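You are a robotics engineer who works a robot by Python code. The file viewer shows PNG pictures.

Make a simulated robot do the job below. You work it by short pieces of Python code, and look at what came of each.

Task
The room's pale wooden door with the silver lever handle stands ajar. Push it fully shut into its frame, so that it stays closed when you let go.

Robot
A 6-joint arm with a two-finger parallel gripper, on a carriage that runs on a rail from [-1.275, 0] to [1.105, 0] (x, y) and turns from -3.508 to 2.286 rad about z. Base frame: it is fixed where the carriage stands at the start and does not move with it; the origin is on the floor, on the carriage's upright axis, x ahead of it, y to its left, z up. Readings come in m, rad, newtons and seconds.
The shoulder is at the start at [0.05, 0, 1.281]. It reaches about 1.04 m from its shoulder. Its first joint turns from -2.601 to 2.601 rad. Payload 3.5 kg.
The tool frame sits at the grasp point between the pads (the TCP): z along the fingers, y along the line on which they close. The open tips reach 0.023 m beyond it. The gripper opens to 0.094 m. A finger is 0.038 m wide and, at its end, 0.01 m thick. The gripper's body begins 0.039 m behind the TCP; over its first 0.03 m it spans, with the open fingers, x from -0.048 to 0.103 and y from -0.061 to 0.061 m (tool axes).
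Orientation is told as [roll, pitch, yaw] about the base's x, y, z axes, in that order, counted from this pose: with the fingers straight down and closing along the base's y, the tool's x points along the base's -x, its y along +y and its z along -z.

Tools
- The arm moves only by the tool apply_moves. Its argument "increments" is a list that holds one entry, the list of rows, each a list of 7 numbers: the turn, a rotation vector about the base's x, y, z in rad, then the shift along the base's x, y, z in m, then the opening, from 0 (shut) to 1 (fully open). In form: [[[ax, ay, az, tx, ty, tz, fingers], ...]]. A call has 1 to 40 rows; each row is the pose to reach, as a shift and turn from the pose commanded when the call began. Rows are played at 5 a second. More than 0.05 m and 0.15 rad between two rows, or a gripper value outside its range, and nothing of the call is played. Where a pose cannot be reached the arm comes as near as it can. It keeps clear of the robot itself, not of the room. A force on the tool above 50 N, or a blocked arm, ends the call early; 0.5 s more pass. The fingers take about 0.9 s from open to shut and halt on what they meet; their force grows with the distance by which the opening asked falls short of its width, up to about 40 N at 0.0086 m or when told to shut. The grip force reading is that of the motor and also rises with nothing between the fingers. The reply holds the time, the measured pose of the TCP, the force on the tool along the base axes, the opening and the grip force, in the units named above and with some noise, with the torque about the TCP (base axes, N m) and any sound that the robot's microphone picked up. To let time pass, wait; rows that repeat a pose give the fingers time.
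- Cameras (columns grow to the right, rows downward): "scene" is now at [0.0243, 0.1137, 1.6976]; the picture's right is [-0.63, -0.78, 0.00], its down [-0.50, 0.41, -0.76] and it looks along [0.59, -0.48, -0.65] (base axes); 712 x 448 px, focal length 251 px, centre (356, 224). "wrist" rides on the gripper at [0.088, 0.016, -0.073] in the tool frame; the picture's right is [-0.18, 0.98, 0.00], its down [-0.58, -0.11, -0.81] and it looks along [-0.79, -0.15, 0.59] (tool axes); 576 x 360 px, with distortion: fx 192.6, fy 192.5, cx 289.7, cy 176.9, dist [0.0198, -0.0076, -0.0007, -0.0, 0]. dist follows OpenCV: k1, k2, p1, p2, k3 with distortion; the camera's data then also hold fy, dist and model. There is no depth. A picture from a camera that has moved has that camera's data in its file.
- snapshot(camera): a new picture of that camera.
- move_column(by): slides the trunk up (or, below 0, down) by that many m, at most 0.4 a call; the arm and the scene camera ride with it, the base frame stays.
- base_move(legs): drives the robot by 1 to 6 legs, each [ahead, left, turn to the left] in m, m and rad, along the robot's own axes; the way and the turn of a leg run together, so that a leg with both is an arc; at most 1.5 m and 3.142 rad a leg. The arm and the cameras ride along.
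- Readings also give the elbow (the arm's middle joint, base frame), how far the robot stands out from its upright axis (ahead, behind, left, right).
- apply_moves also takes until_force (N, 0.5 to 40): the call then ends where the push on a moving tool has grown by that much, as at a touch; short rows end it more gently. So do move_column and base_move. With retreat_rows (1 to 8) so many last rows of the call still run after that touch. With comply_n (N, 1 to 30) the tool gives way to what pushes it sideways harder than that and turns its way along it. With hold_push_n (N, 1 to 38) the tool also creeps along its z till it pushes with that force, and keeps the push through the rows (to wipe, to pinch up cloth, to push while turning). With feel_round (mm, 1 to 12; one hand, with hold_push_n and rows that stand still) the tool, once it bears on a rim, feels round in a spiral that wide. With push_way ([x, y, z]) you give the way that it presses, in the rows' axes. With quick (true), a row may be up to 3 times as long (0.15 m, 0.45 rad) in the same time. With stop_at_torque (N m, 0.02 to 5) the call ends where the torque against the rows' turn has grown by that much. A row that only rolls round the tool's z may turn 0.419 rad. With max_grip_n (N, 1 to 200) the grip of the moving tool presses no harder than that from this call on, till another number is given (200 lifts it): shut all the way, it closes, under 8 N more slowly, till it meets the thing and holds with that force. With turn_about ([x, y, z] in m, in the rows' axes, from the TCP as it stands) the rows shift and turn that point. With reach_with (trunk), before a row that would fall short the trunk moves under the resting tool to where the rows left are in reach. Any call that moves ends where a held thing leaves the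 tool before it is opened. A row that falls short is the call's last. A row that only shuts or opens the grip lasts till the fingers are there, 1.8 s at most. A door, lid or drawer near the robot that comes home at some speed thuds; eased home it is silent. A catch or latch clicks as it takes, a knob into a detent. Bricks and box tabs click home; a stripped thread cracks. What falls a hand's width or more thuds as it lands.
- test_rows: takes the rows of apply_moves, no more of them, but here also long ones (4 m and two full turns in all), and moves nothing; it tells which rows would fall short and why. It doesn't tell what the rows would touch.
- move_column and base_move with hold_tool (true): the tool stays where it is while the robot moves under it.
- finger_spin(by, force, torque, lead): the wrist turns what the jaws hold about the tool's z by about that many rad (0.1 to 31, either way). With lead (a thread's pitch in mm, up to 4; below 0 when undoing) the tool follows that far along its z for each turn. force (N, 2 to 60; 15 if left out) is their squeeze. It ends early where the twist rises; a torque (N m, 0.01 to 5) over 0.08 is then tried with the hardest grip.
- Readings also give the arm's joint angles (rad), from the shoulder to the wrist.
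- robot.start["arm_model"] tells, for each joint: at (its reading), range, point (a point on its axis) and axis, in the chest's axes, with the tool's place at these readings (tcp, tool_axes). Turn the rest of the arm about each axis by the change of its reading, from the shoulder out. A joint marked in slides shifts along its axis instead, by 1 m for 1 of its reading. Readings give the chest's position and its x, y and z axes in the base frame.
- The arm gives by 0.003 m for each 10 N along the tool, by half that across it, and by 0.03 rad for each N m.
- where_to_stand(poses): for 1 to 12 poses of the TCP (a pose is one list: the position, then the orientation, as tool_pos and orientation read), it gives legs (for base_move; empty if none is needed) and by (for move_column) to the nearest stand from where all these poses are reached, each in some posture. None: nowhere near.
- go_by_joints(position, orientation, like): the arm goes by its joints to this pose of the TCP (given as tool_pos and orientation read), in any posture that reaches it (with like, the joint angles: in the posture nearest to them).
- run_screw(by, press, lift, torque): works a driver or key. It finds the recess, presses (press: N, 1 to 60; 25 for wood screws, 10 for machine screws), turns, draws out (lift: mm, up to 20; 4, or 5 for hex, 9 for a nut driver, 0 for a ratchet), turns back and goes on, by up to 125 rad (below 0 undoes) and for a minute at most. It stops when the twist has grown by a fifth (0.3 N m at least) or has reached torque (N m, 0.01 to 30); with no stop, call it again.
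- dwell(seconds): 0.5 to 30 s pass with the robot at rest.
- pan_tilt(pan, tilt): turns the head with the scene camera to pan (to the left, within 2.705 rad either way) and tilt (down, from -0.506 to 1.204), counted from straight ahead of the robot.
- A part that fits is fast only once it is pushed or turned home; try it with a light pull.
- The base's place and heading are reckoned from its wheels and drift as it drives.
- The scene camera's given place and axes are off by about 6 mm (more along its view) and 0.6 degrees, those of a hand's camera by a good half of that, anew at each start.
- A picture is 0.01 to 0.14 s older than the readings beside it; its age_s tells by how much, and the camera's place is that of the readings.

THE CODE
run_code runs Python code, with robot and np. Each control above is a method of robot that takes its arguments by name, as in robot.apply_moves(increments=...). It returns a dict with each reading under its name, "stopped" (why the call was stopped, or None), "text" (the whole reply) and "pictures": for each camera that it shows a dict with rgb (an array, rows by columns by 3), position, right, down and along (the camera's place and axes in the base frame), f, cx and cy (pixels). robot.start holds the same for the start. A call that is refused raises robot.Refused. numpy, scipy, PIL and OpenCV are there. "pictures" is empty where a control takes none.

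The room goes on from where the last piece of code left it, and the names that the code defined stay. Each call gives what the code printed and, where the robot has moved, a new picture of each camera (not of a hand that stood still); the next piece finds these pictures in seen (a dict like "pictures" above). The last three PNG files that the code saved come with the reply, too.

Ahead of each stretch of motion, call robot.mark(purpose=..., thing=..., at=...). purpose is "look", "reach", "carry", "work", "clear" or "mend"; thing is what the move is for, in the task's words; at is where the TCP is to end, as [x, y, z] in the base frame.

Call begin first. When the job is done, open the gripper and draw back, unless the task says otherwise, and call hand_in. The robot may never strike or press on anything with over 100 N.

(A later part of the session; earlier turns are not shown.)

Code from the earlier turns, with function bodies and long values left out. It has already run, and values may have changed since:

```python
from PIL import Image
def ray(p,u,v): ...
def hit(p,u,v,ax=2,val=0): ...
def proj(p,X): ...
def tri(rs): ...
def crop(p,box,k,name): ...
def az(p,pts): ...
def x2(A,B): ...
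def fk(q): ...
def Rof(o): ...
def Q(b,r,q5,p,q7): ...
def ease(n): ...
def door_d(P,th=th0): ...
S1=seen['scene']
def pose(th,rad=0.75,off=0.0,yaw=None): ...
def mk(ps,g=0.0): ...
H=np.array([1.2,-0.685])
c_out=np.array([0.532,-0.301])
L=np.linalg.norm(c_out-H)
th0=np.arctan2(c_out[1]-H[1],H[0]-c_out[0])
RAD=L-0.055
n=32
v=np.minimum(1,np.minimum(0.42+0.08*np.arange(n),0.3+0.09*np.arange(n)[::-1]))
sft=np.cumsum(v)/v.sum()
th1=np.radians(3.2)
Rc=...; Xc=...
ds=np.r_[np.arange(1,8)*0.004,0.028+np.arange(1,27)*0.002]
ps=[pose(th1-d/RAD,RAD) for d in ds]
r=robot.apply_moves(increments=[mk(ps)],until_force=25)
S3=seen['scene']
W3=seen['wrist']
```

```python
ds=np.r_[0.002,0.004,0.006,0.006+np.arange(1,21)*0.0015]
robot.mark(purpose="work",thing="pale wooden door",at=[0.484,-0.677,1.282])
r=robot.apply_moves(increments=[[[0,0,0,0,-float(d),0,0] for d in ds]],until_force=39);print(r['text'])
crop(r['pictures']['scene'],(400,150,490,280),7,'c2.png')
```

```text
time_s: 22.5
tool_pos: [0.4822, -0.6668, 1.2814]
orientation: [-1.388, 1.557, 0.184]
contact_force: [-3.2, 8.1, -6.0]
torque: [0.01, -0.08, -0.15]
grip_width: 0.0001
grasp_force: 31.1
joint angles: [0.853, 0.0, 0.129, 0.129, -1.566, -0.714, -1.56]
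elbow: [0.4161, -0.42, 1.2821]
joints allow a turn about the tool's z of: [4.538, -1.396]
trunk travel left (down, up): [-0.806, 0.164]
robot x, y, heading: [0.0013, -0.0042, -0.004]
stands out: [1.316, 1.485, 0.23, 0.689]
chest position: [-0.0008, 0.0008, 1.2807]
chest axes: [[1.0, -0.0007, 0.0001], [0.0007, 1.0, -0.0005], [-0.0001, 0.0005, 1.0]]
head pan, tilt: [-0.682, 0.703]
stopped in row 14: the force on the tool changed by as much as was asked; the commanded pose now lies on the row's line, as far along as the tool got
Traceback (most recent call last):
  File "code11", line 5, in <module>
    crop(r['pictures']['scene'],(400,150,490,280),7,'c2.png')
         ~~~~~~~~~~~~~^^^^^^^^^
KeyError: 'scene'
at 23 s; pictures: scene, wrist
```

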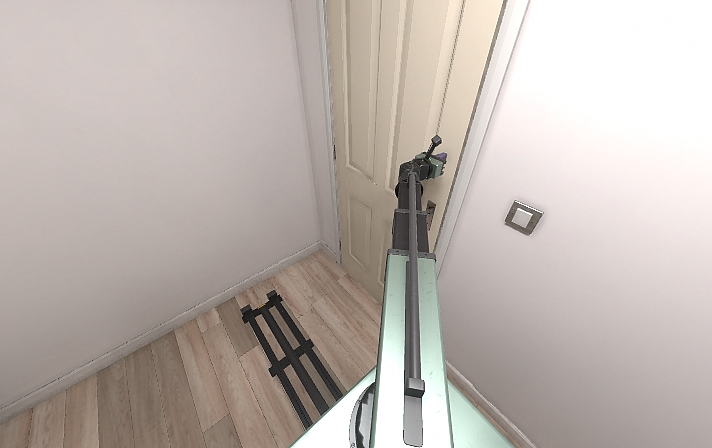

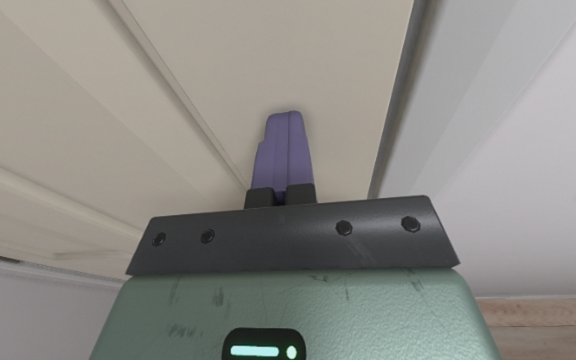

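```python
S4=seen['scene'];W4=seen['wrist']
def avg(cam,n=6):
    ps=[robot.snapshot(camera=cam)['pictures'][cam] for _ in range(n)]
    p=dict(ps[-1]);p['rgb']=np.mean([q['rgb'] for q in ps],0).round().astype(np.uint8);return p
def side(ps,box,k,name):
    ims=[np.array(Image.fromarray(p['rgb']).crop(box).resize(((box[2]-box[0])*k,(box[3]-box[1])*k),Image.BICUBIC)) for p in ps]
    Image.fromarray(np.hstack(ims)).save(name)
side([S3,S4],(470,0,535,70),10,'c1.png')
side([S3,S4],(415,185,465,255),12,'c2.png')
side([W3,W4],(340,0,480,200),4,'c3.png')
```

```text
at 23 s; pictures: c1.png, c2.png, c3.png
```

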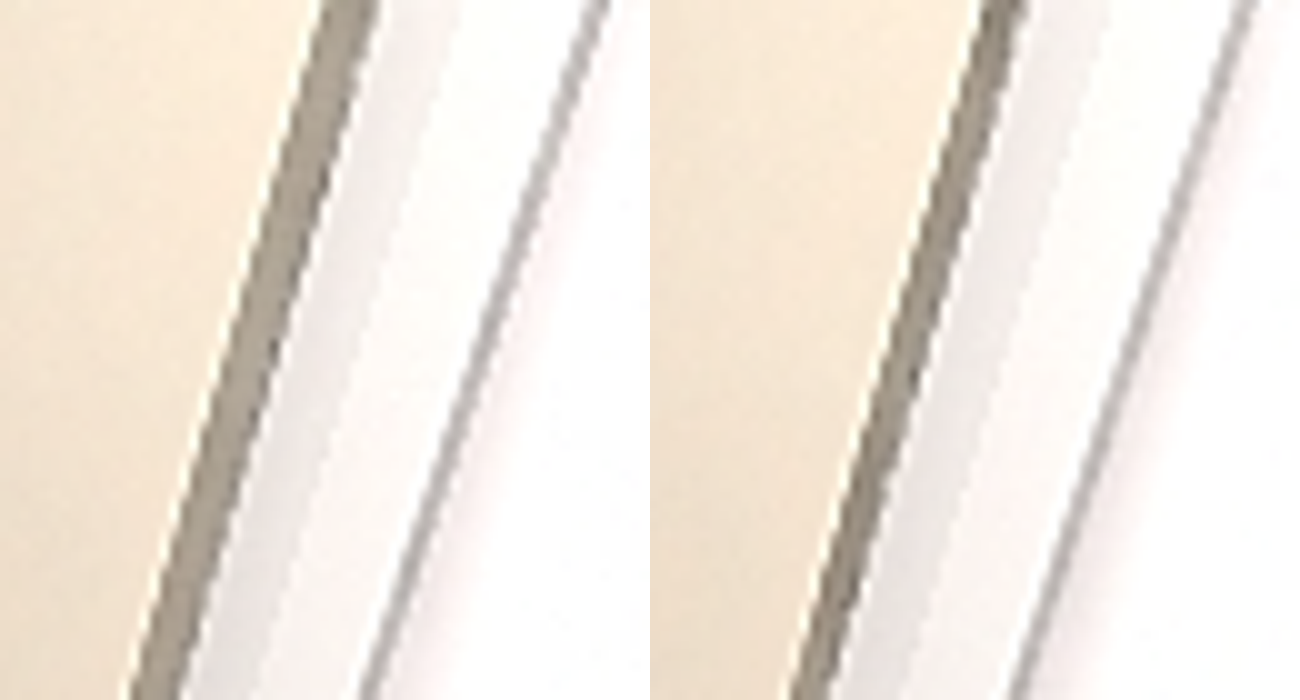

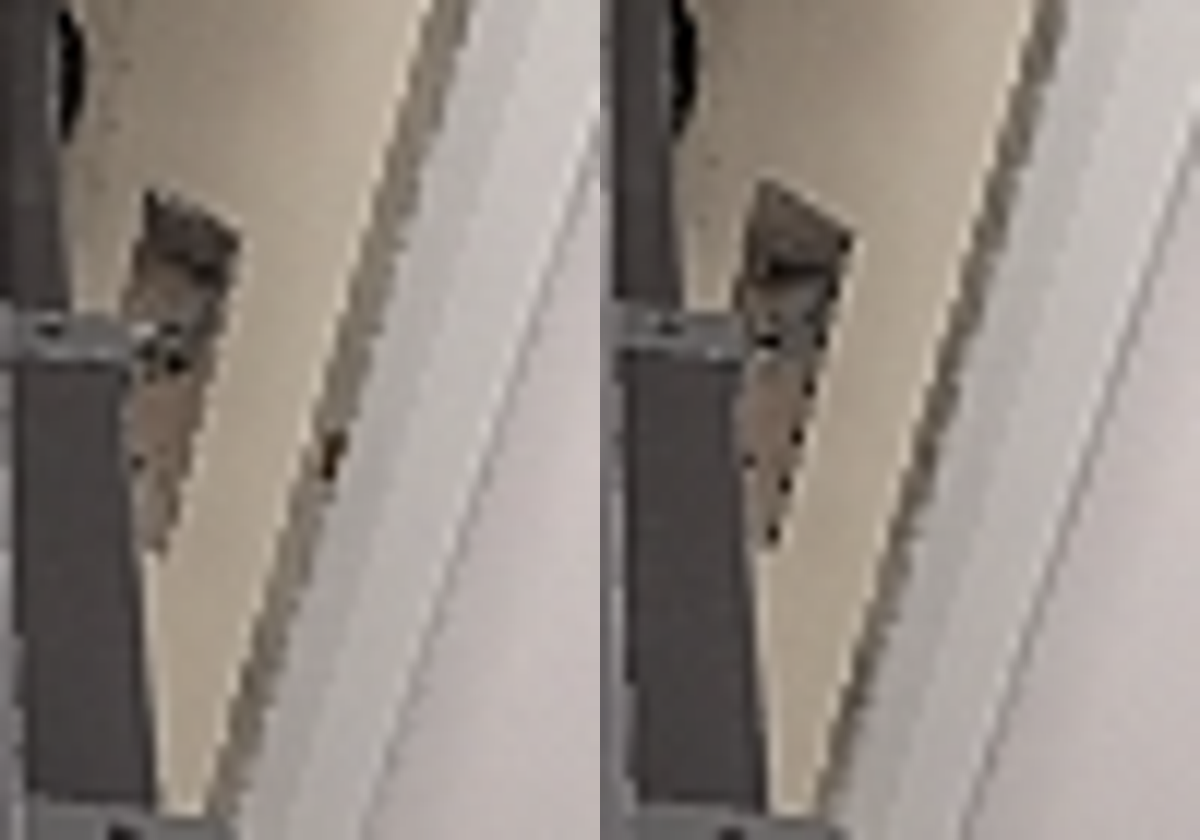

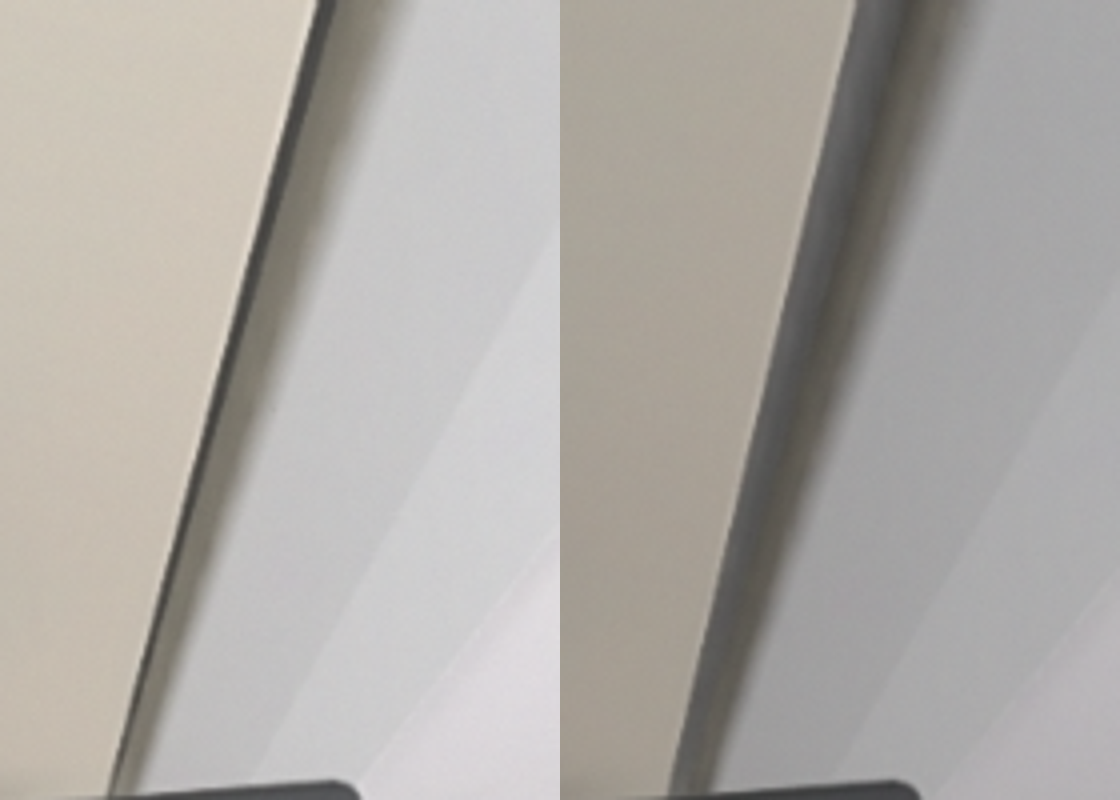

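```python
import os;print(os.listdir('.'))
from scipy.ndimage import map_coordinates
def projN(p,X):
    d=X-p['position'];c=np.stack([d@p['right'],d@p['down'],d@p['along']],-1)
    x=c[...,0]/c[...,2];y=c[...,1]/c[...,2]
    if 'dist' in p:
        k1,k2,p1,p2,k3=p['dist'];r2=x*x+y*y;m=1+k1*r2+k2*r2*r2
        x,y=x*m+2*p1*x*y+p2*(r2+2*x*x),y*m+p1*(r2+2*y*y)+2*p2*x*y
    return p['cx']+p['f']*x,p['cy']+p.get('fy',p['f'])*y
def unw(p,a0,a1,t0,t1,na=900,nt=160):
    a=np.radians(np.linspace(a0,a1,na));t=np.linspace(t0,t1,nt)
    A,T=np.meshgrid(a,t);X=p['position']+np.stack([np.cos(A),np.sin(A),T],-1)
    u,v=projN(p,X)
    return np.degrees(a),np.stack([map_coordinates(p['rgb'][...,c].astype(float),[v,u],order=1) for c in range(3)],-1)
from scipy.signal import find_peaks
def edges(a,im,h=0.15):
    from scipy.ndimage import gaussian_filter1d
    g=gaussian_filter1d(im.mean((0,2)),3,order=1);i,_=find_peaks(abs(g),height=h,prominence=h/2);return [(round(float(a[k]),2),round(float(g[k]),1)) for k in i]
out=[]
for p in (S1,S3,S4):
    a,im=unw(p,-59,-70,-0.05,-0.3);out.append(im);print(p['position'],edges(a,im))
for p in (W3,W4):
    a,im=unw(p,-95,-150,-0.25,-0.8);out.append(im);print(p['position'],edges(a,im))
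Image.fromarray(np.vstack(out).astype(np.uint8)).save('c1.png')
side([S1,S4],(315,120,375,290),6,'c2.png')
```

```text
['now.json', '.link', 's0.png', '.new', '.mark', 'c2.png', '.shown', 'printed.txt', 'c1.png', 'c3.png', 'w0.png', 'pics']
[0.024 0.114 1.697] [(-62.98, -0.9), (-63.26, 8.3), (-63.6, -0.6), (-64.54, 0.8), (-65.97, 0.8), (-66.21, -3.6), (-66.53, 3.1), (-66.98, 0.3)]
[0.024 0.114 1.697] [(-62.32, 0.8), (-62.55, -5.0), (-62.81, 0.5), (-63.14, -0.5), (-63.39, 4.6), (-63.63, -0.4), (-64.09, 0.2), (-64.56, 0.8), (-65.97, 0.5), (-66.22, -3.8), (-66.54, 2.9), (-66.99, 0.3)]
[0.024 0.115 1.697] [(-62.51, 0.8), (-62.74, -5.6), (-62.98, 0.3), (-63.38, 4.8), (-63.64, -0.5), (-64.57, 0.8), (-65.97, 0.5), (-66.23, -3.7), (-66.53, 2.6), (-66.95, 0.3)]
[ 0.465 -0.588  1.369] [(-103.93, -0.2), (-105.52, -0.2), (-108.83, -0.2), (-113.48, 0.7), (-114.15, -13.0), (-115.01, 4.0), (-117.39, 2.4), (-128.28, 0.7), (-132.56, 0.2), (-135.38, 0.2), (-136.23, 0.3), (-136.72, -1.0), (-139.48, -0.7), (-140.46, -0.7), (-141.43, -0.7), (-142.29, -0.7)]
[ 0.463 -0.593  1.367] [(-112.56, 0.5), (-113.17, -7.2), (-114.39, -0.8), (-116.35, 0.8), (-118.13, 2.0), (-129.44, 0.6), (-133.36, 0.2), (-136.11, 0.2), (-136.85, -0.5), (-138.07, -0.8), (-140.76, -0.6), (-141.8, -0.6)]
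at 23 s; pictures: c1.png, c2.png
```

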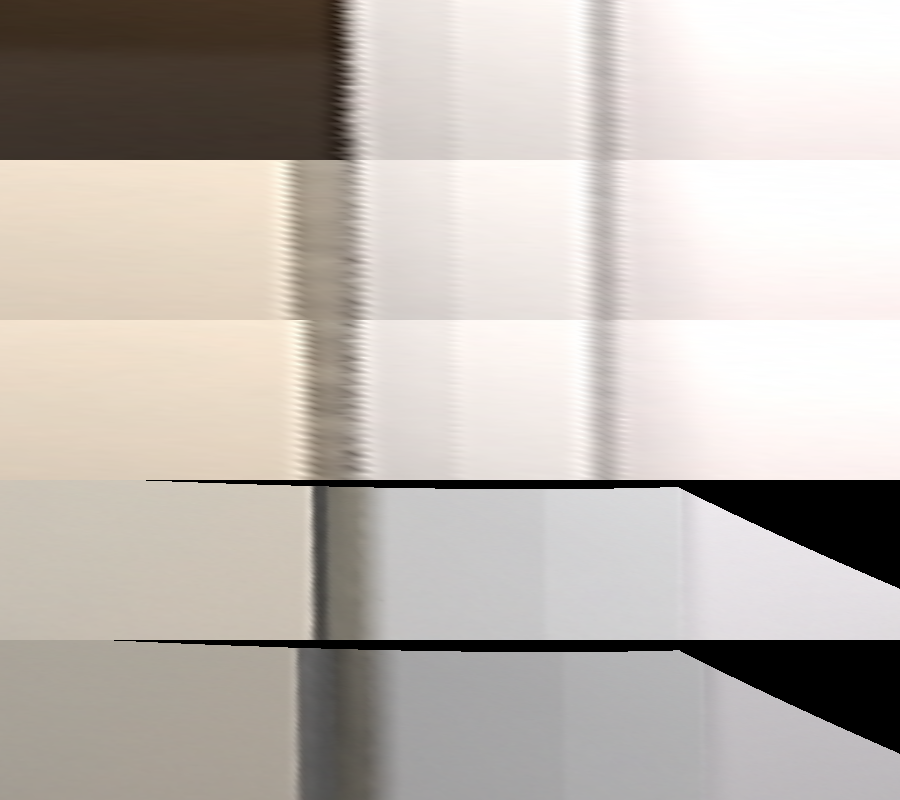

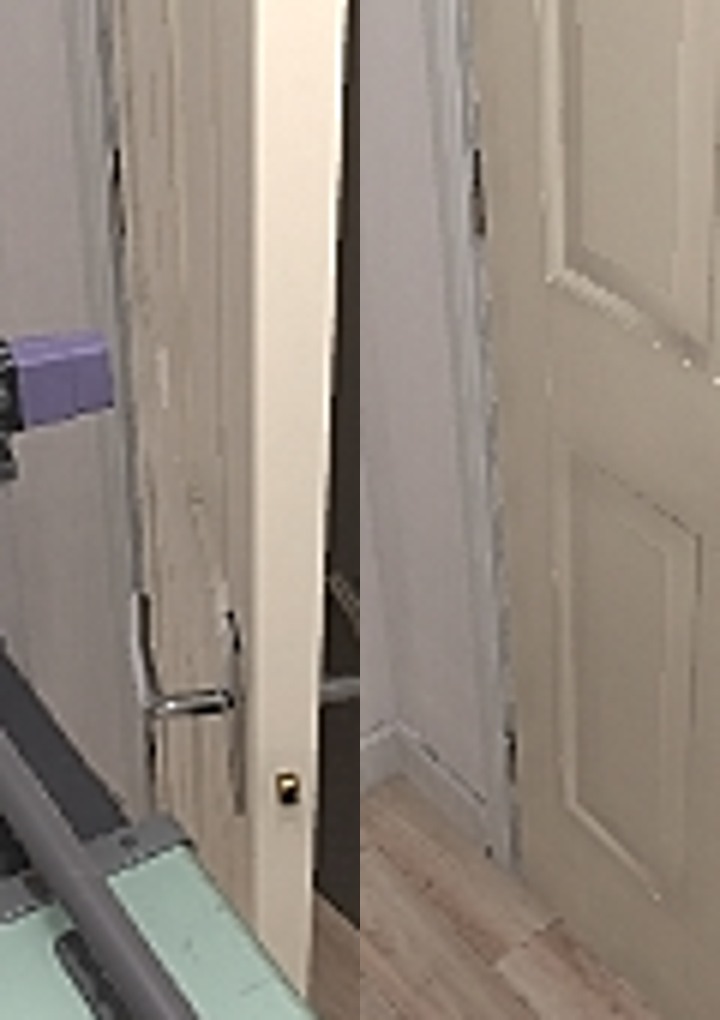

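```python
def X2(p,a,q,b): return x2((p['position'][:2],np.radians(a)),(q['position'][:2],np.radians(b)))
np.set_printoptions(precision=4)
print('door3',X2(S3,-62.55,W3,-114.15),'door4',X2(S4,-62.74,W4,-113.17))
for n,a,b3,b4 in(('casing inner',-63.36,-117.39,-118.13),('casing mid',-64.56,-128.28,-129.44),('casing outer',-66.22,-136.5,-137.6)):
    print(n,X2(S3,a,W3,b3),X2(S4,a,W4,b4))
print('door foot',[hit(S4,u,v,2,0.008) for u,v in((342,265),(360,282),(380,301))])
crop(S4,(310,230,400,320),10,'c2.png')
```

```text
door3 [ 0.4296 -0.6658] door4 [ 0.4294 -0.6719]
casing inner [ 0.4199 -0.674 ] [ 0.4198 -0.6741]
casing mid [ 0.3983 -0.6717] [ 0.3984 -0.672 ]
casing outer [ 0.3723 -0.6752] [ 0.3726 -0.676 ]
door foot [array([ 1.2173, -0.6985,  0.008 ]), array([ 0.9796, -0.705 ,  0.008 ]), array([ 0.7474, -0.7107,  0.008 ])]
at 23 s; pictures: c2.png
```

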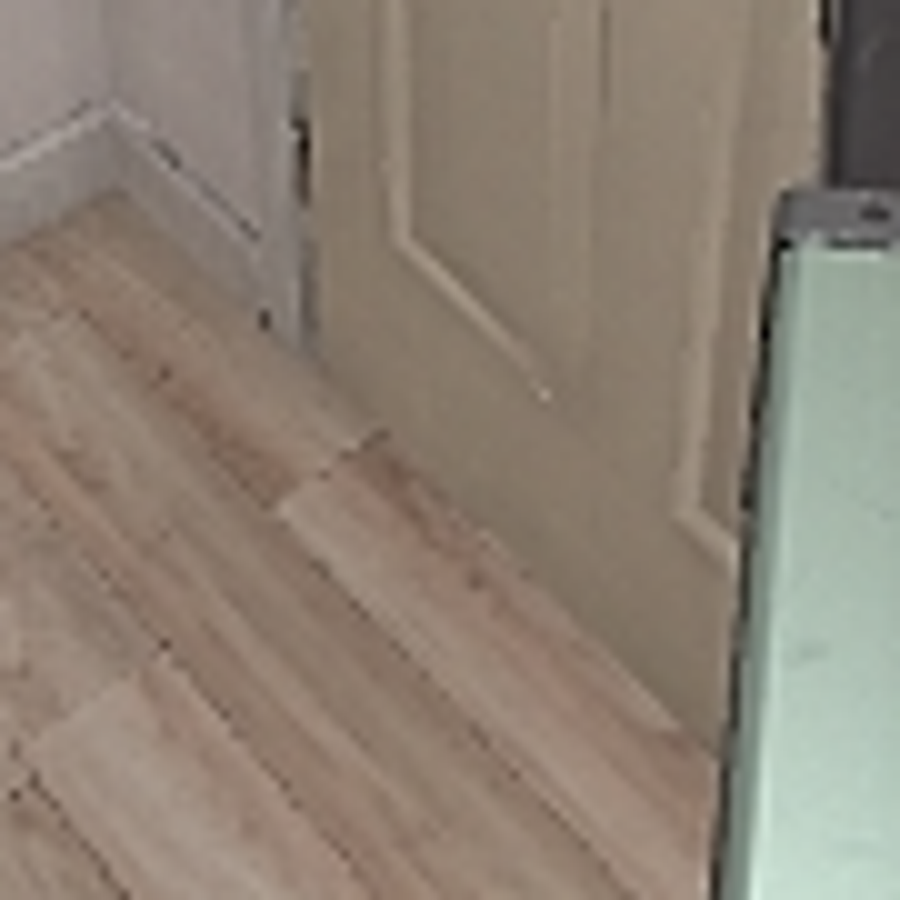

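```python
print(os.listdir('pics'))
crop(W4,(0,220,140,310),9,'c1.png')
out=[]
for p in (W3,W4):
    a,im=unw(p,0,-14,-0.35,-0.9);out.append(im);print(p['position'],edges(a,im))
for p in (S1,S4):
    a,im=unw(p,-29,-38,-0.0,-0.35);out.append(im);print(p['position'],edges(a,im))
Image.fromarray(np.vstack(out).astype(np.uint8)).save('c2.png')
crop(S4,(305,0,365,90),10,'c3.png')
```

```text
['001_scene.png', '007_wrist.png', '005_wrist.json', '009_scene.png', '000_scene.png', '013_scene.png', '011_scene.png', '009_scene.json', '007_scene.png', '011_scene.json', '009_wrist.png', '007_wrist.json', '000_wrist.json', '000_scene.json', '005_wrist.png', '001_wrist.json', '005_scene.png', '001_wrist.png', '013_scene.json', '013_wrist.png', '005_scene.json', '003_scene.json', '003_scene.png', '000_wrist.png', '009_wrist.json', '003_wrist.png', '007_scene.json', '003_wrist.json', '011_wrist.png', '001_scene.json', '011_wrist.json', '013_wrist.json']
[ 0.4647 -0.5875  1.3691] [(-6.6, 0.4), (-6.88, 0.2), (-7.35, 0.6), (-7.65, -0.2), (-8.24, -0.7), (-9.17, 1.3), (-10.15, -0.2), (-10.57, 0.3), (-11.68, 0.2), (-11.93, 0.2), (-12.74, 0.2), (-13.02, 0.2), (-13.28, 0.2), (-13.55, 0.2), (-13.81, 0.2)]
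[ 0.463  -0.5934  1.3675] [(-6.24, 0.3), (-6.85, 0.6), (-7.8, -0.6), (-8.64, 1.2), (-9.19, 0.2), (-9.86, -0.2), (-11.15, 0.2), (-11.41, 0.2)]
[0.0244 0.1137 1.6973] [(-32.17, -0.6), (-32.7, 0.5), (-33.16, 0.4), (-33.38, -2.0), (-33.95, 1.3), (-34.29, -1.1), (-34.52, 0.9), (-35.24, -0.3), (-35.44, 0.4), (-35.9, -0.6), (-36.13, 1.1), (-36.48, -0.6), (-37.93, 0.2)]
[0.0242 0.1146 1.6974] [(-32.19, -0.6), (-32.73, 0.7), (-33.21, 0.6), (-33.43, -1.8), (-33.72, 0.6), (-33.92, -0.5), (-34.12, 0.2), (-34.64, 0.2), (-36.19, -0.2), (-36.41, 0.7), (-36.73, 0.6), (-37.24, -1.5), (-37.58, 0.2), (-37.95, 0.6)]
at 23 s; pictures: c1.png, c2.png, c3.png
```

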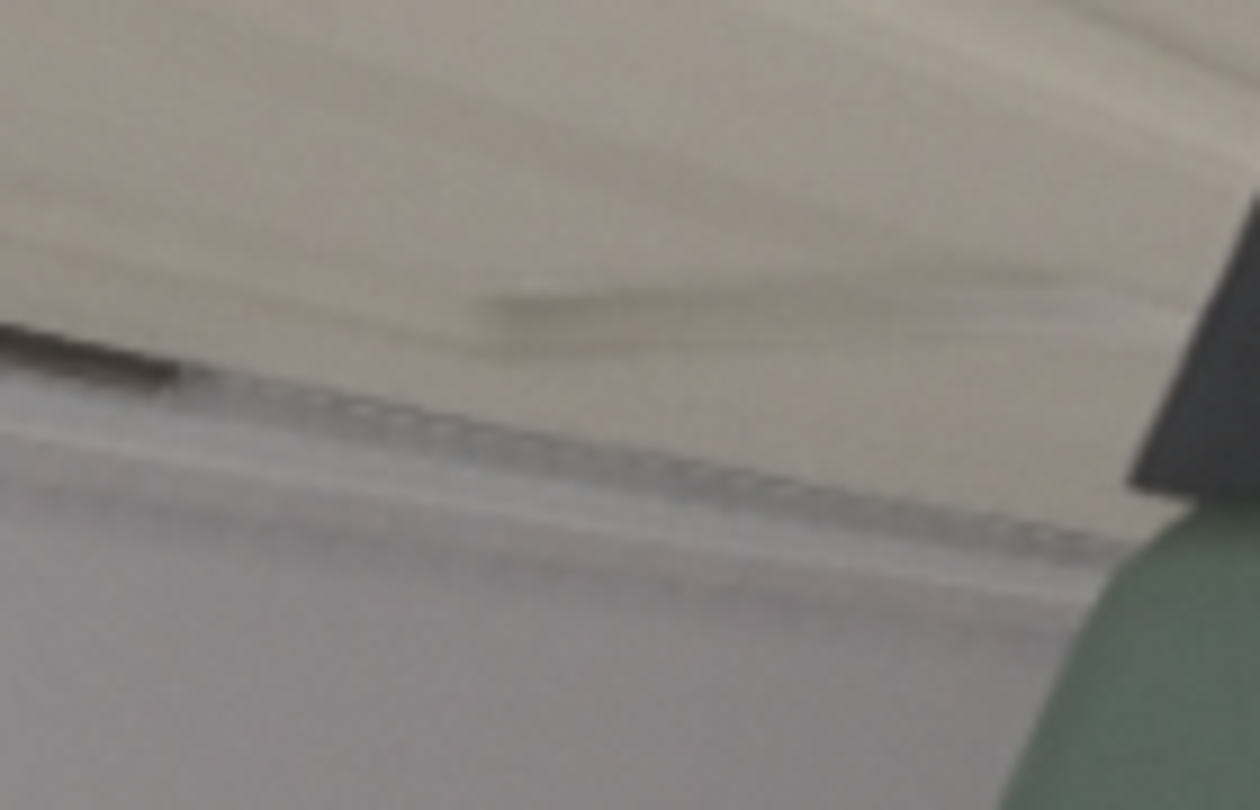

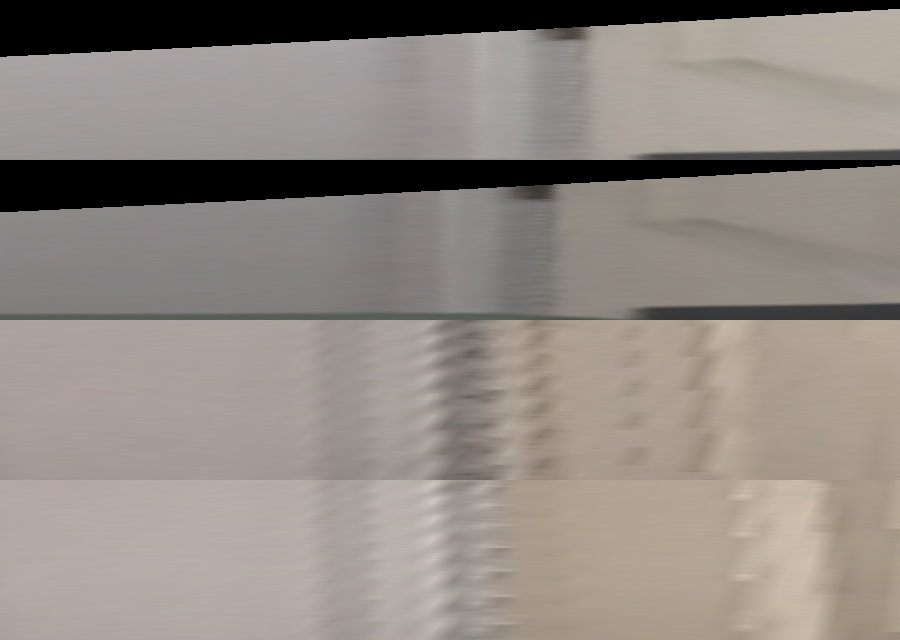

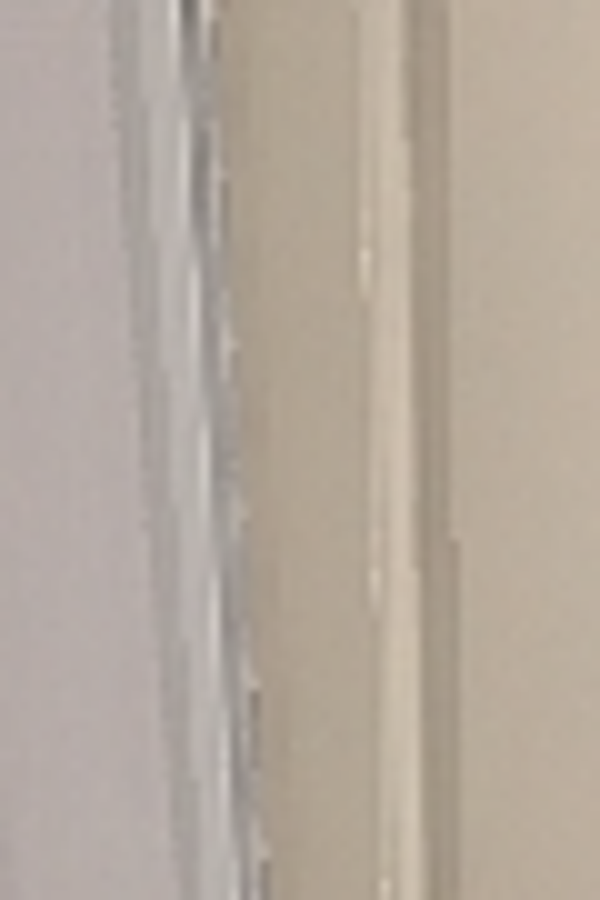

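```python
ds=np.r_[0.002,0.004,0.006,0.006+np.arange(1,19)*0.0015]
robot.mark(purpose="work",thing="pale wooden door",at=[0.482,-0.678,1.281])
r=robot.apply_moves(increments=[[[0,0,0,-min(float(d)*0.1,0.0006),-float(d),-min(float(d)*0.15,0.001),0] for d in ds]],until_force=39);print(r['text'])
```

```text
time_s: 25.1
tool_pos: [0.4832, -0.6721, 1.2792]
orientation: [-1.32, 1.559, 0.257]
contact_force: [-0.5, 0.5, -0.9]
torque: [-0.01, -0.01, 0.01]
grip_width: 0.0001
grasp_force: 31.8
joint angles: [0.857, 0.0, 0.129, 0.129, -1.567, -0.705, -1.562]
elbow: [0.4158, -0.4218, 1.2778]
joints allow a turn about the tool's z of: [4.538, -1.396]
trunk travel left (down, up): [-0.806, 0.164]
robot x, y, heading: [0.0014, -0.0042, -0.004]
stands out: [1.315, 1.485, 0.228, 0.694]
chest position: [0.0001, -0.0007, 1.2814]
chest axes: [[1.0, -0.0006, 0.0], [0.0006, 1.0, 0.0004], [0.0, -0.0004, 1.0]]
head pan, tilt: [-0.682, 0.703]
heard: click
stopped in row 11: the force on the tool changed by as much as was asked; the commanded pose now lies on the row's line, as far along as the tool got
at 25 s; pictures: scene, wrist
```

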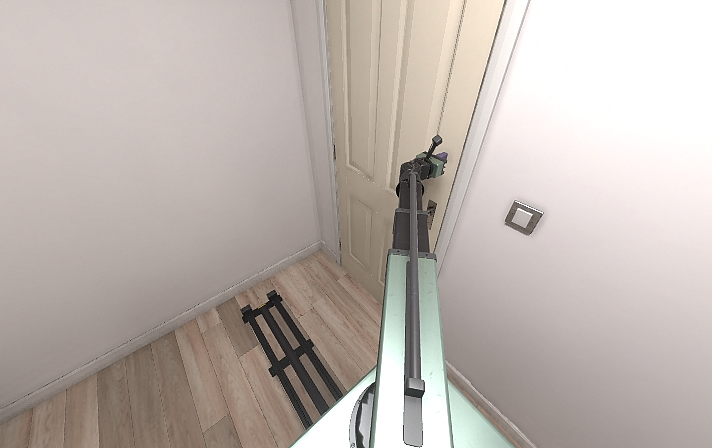

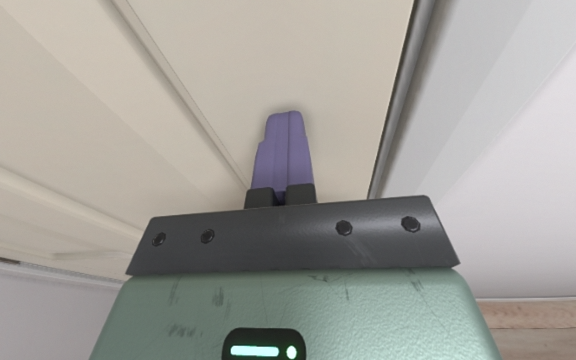

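```python
S5=seen['scene'];W5=seen['wrist']
out=[]
for p in (S3,S4,S5):
    a,im=unw(p,-59,-70,-0.05,-0.3);out.append(im);print(p['position'],edges(a,im,0.6))
for p in (W3,W4,W5):
    a,im=unw(p,-95,-150,-0.25,-0.8);out.append(im);print(p['position'],edges(a,im,0.3))
Image.fromarray(np.vstack(out).astype(np.uint8)).save('c1.png')
side([W4,W5],(340,0,480,200),4,'c3.png')
```

```text
[0.0244 0.1143 1.6972] [(-62.32, 0.8), (-62.55, -5.0), (-63.39, 4.6), (-64.56, 0.8), (-66.22, -3.8), (-66.54, 2.9)]
[0.0242 0.1146 1.6974] [(-62.51, 0.8), (-62.74, -5.6), (-63.38, 4.8), (-64.57, 0.8), (-66.23, -3.7), (-66.53, 2.6)]
[0.0245 0.113  1.6976] [(-62.68, 0.8), (-62.92, -7.2), (-63.22, 5.2), (-64.53, 0.8), (-66.19, -3.7), (-66.51, 3.2)]
[ 0.4647 -0.5875  1.3691] [(-113.48, 0.7), (-114.15, -13.0), (-115.01, 4.0), (-117.39, 2.4), (-128.28, 0.7), (-136.72, -1.0), (-139.48, -0.7)]
[ 0.463  -0.5934  1.3675] [(-112.56, 0.5), (-113.17, -7.2), (-114.39, -0.8), (-116.35, 0.8), (-118.13, 2.0), (-129.44, 0.6), (-136.85, -0.5), (-138.07, -0.8), (-140.76, -0.6)]
[ 0.4637 -0.599   1.3682] [(-112.31, 0.6), (-113.05, -12.8), (-114.09, 5.6), (-115.49, -1.7), (-116.72, -1.9), (-117.76, 1.1), (-119.59, 2.2), (-131.28, 0.7), (-136.72, -0.6), (-139.91, -0.7), (-142.78, -0.7)]
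at 25 s; pictures: c1.png, c3.png
```

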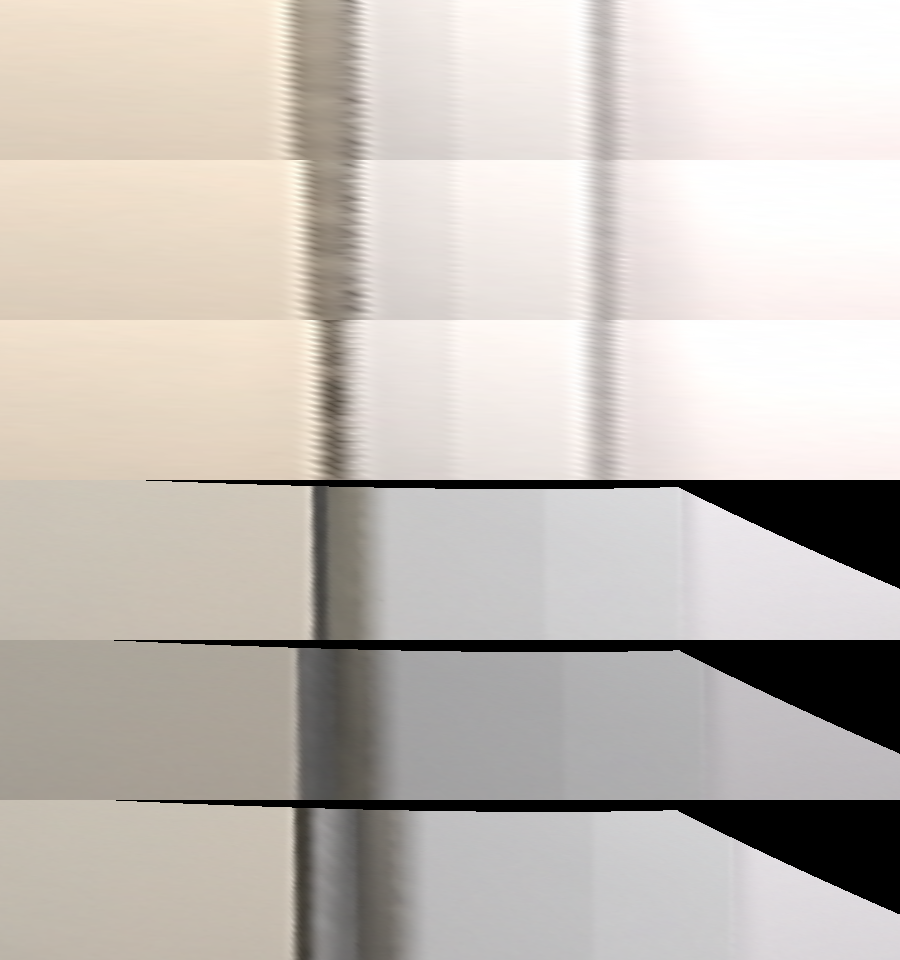

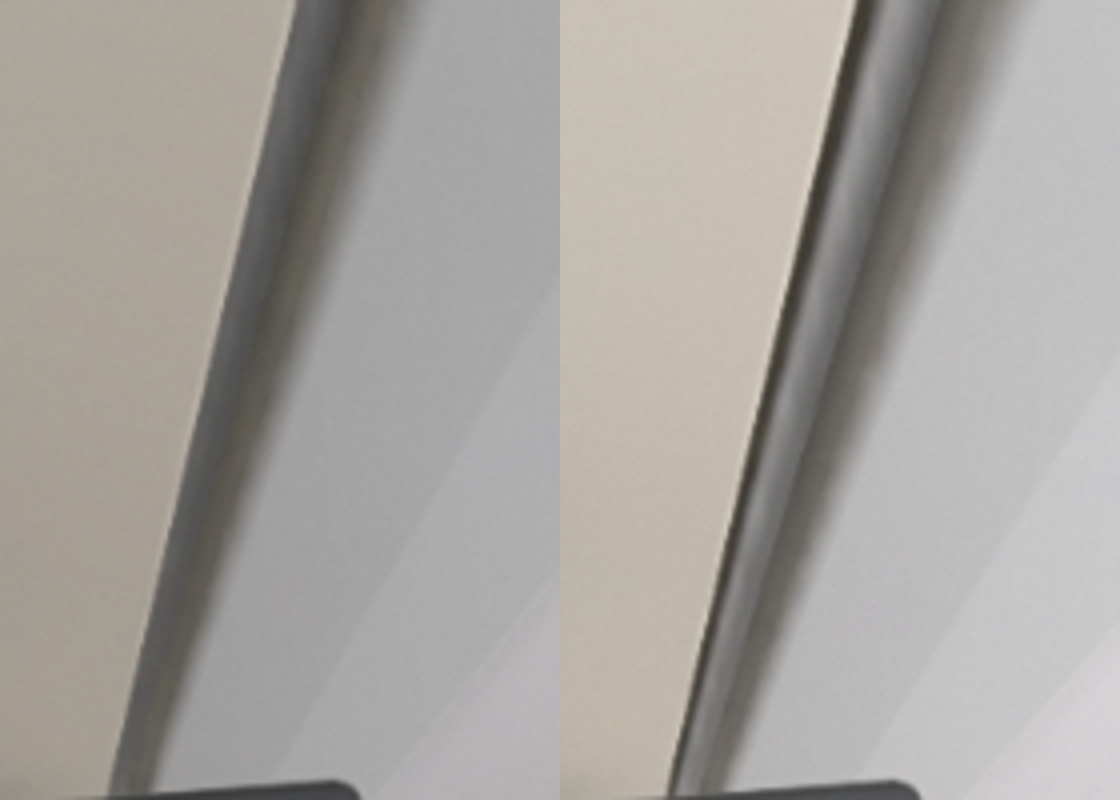

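```python
print('door',X2(S5,-62.92,W5,-113.05))
k=ease(9)*0.16
robot.mark(purpose="clear",thing="pale wooden door",at=[0.483,-0.512,1.28])
r=robot.apply_moves(increments=[[[0,0,0,0,float(d),0,float(np.clip((i-1)/5,0,1))] for i,d in enumerate(k)]]);print(r['text'])
S6=robot.snapshot(camera='scene')['pictures']['scene']
a,im=unw(S6,-59,-70,-0.05,-0.3);print(edges(a,im,0.6))
side([S5,S6],(400,0,540,280),4,'c1.png')
```

```text
door [ 0.4296 -0.6792]
time_s: 27.4
tool_pos: [0.4829, -0.5108, 1.2806]
orientation: [1.194, 1.569, 2.776]
contact_force: [-0.7, 0.8, 0.1]
torque: [0.0, 0.01, 0.02]
grip_width: 0.0936
grasp_force: 0.0
joint angles: [0.665, 0.0, 0.073, 0.075, -1.569, -0.895, -1.573]
elbow: [0.4002, -0.2786, 1.2835]
joints allow a turn about the tool's z of: [4.538, -1.396]
trunk travel left (down, up): [-0.806, 0.164]
robot x, y, heading: [0.0013, -0.0042, -0.004]
stands out: [1.316, 1.485, 0.229, 0.534]
chest position: [0.0, -0.0002, 1.2811]
chest axes: [[1.0, 0.0, 0.0], [0.0, 1.0, 0.0], [0.0, 0.0, 1.0]]
head pan, tilt: [-0.682, 0.703]
[(-62.68, 0.8), (-62.92, -7.1), (-63.22, 5.1), (-64.54, 0.8), (-66.21, -3.8), (-66.51, 2.9)]
at 27 s; pictures: scene, wrist, c1.png
```

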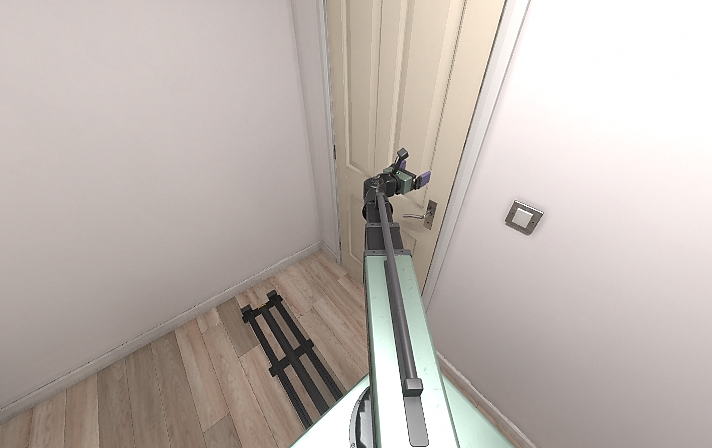

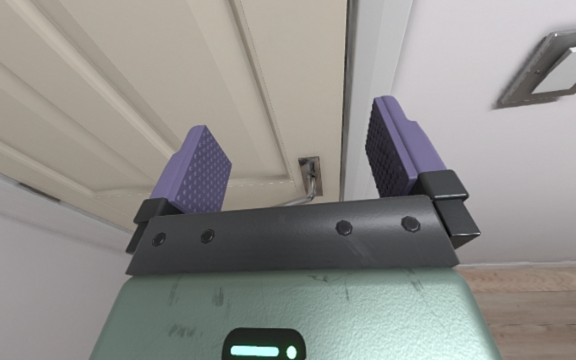

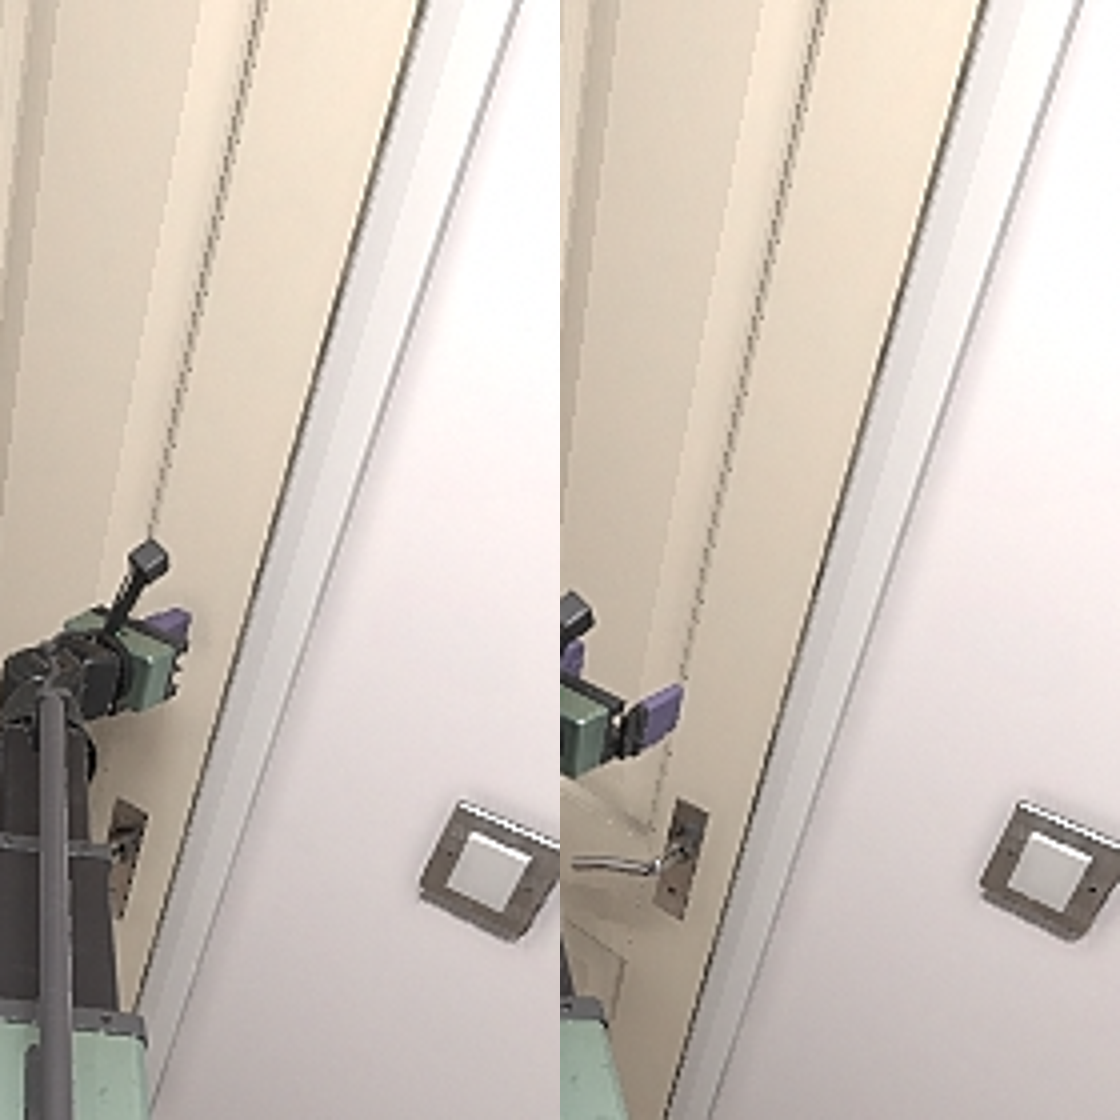

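Request:
hand_in()

```text
Handed in.
```

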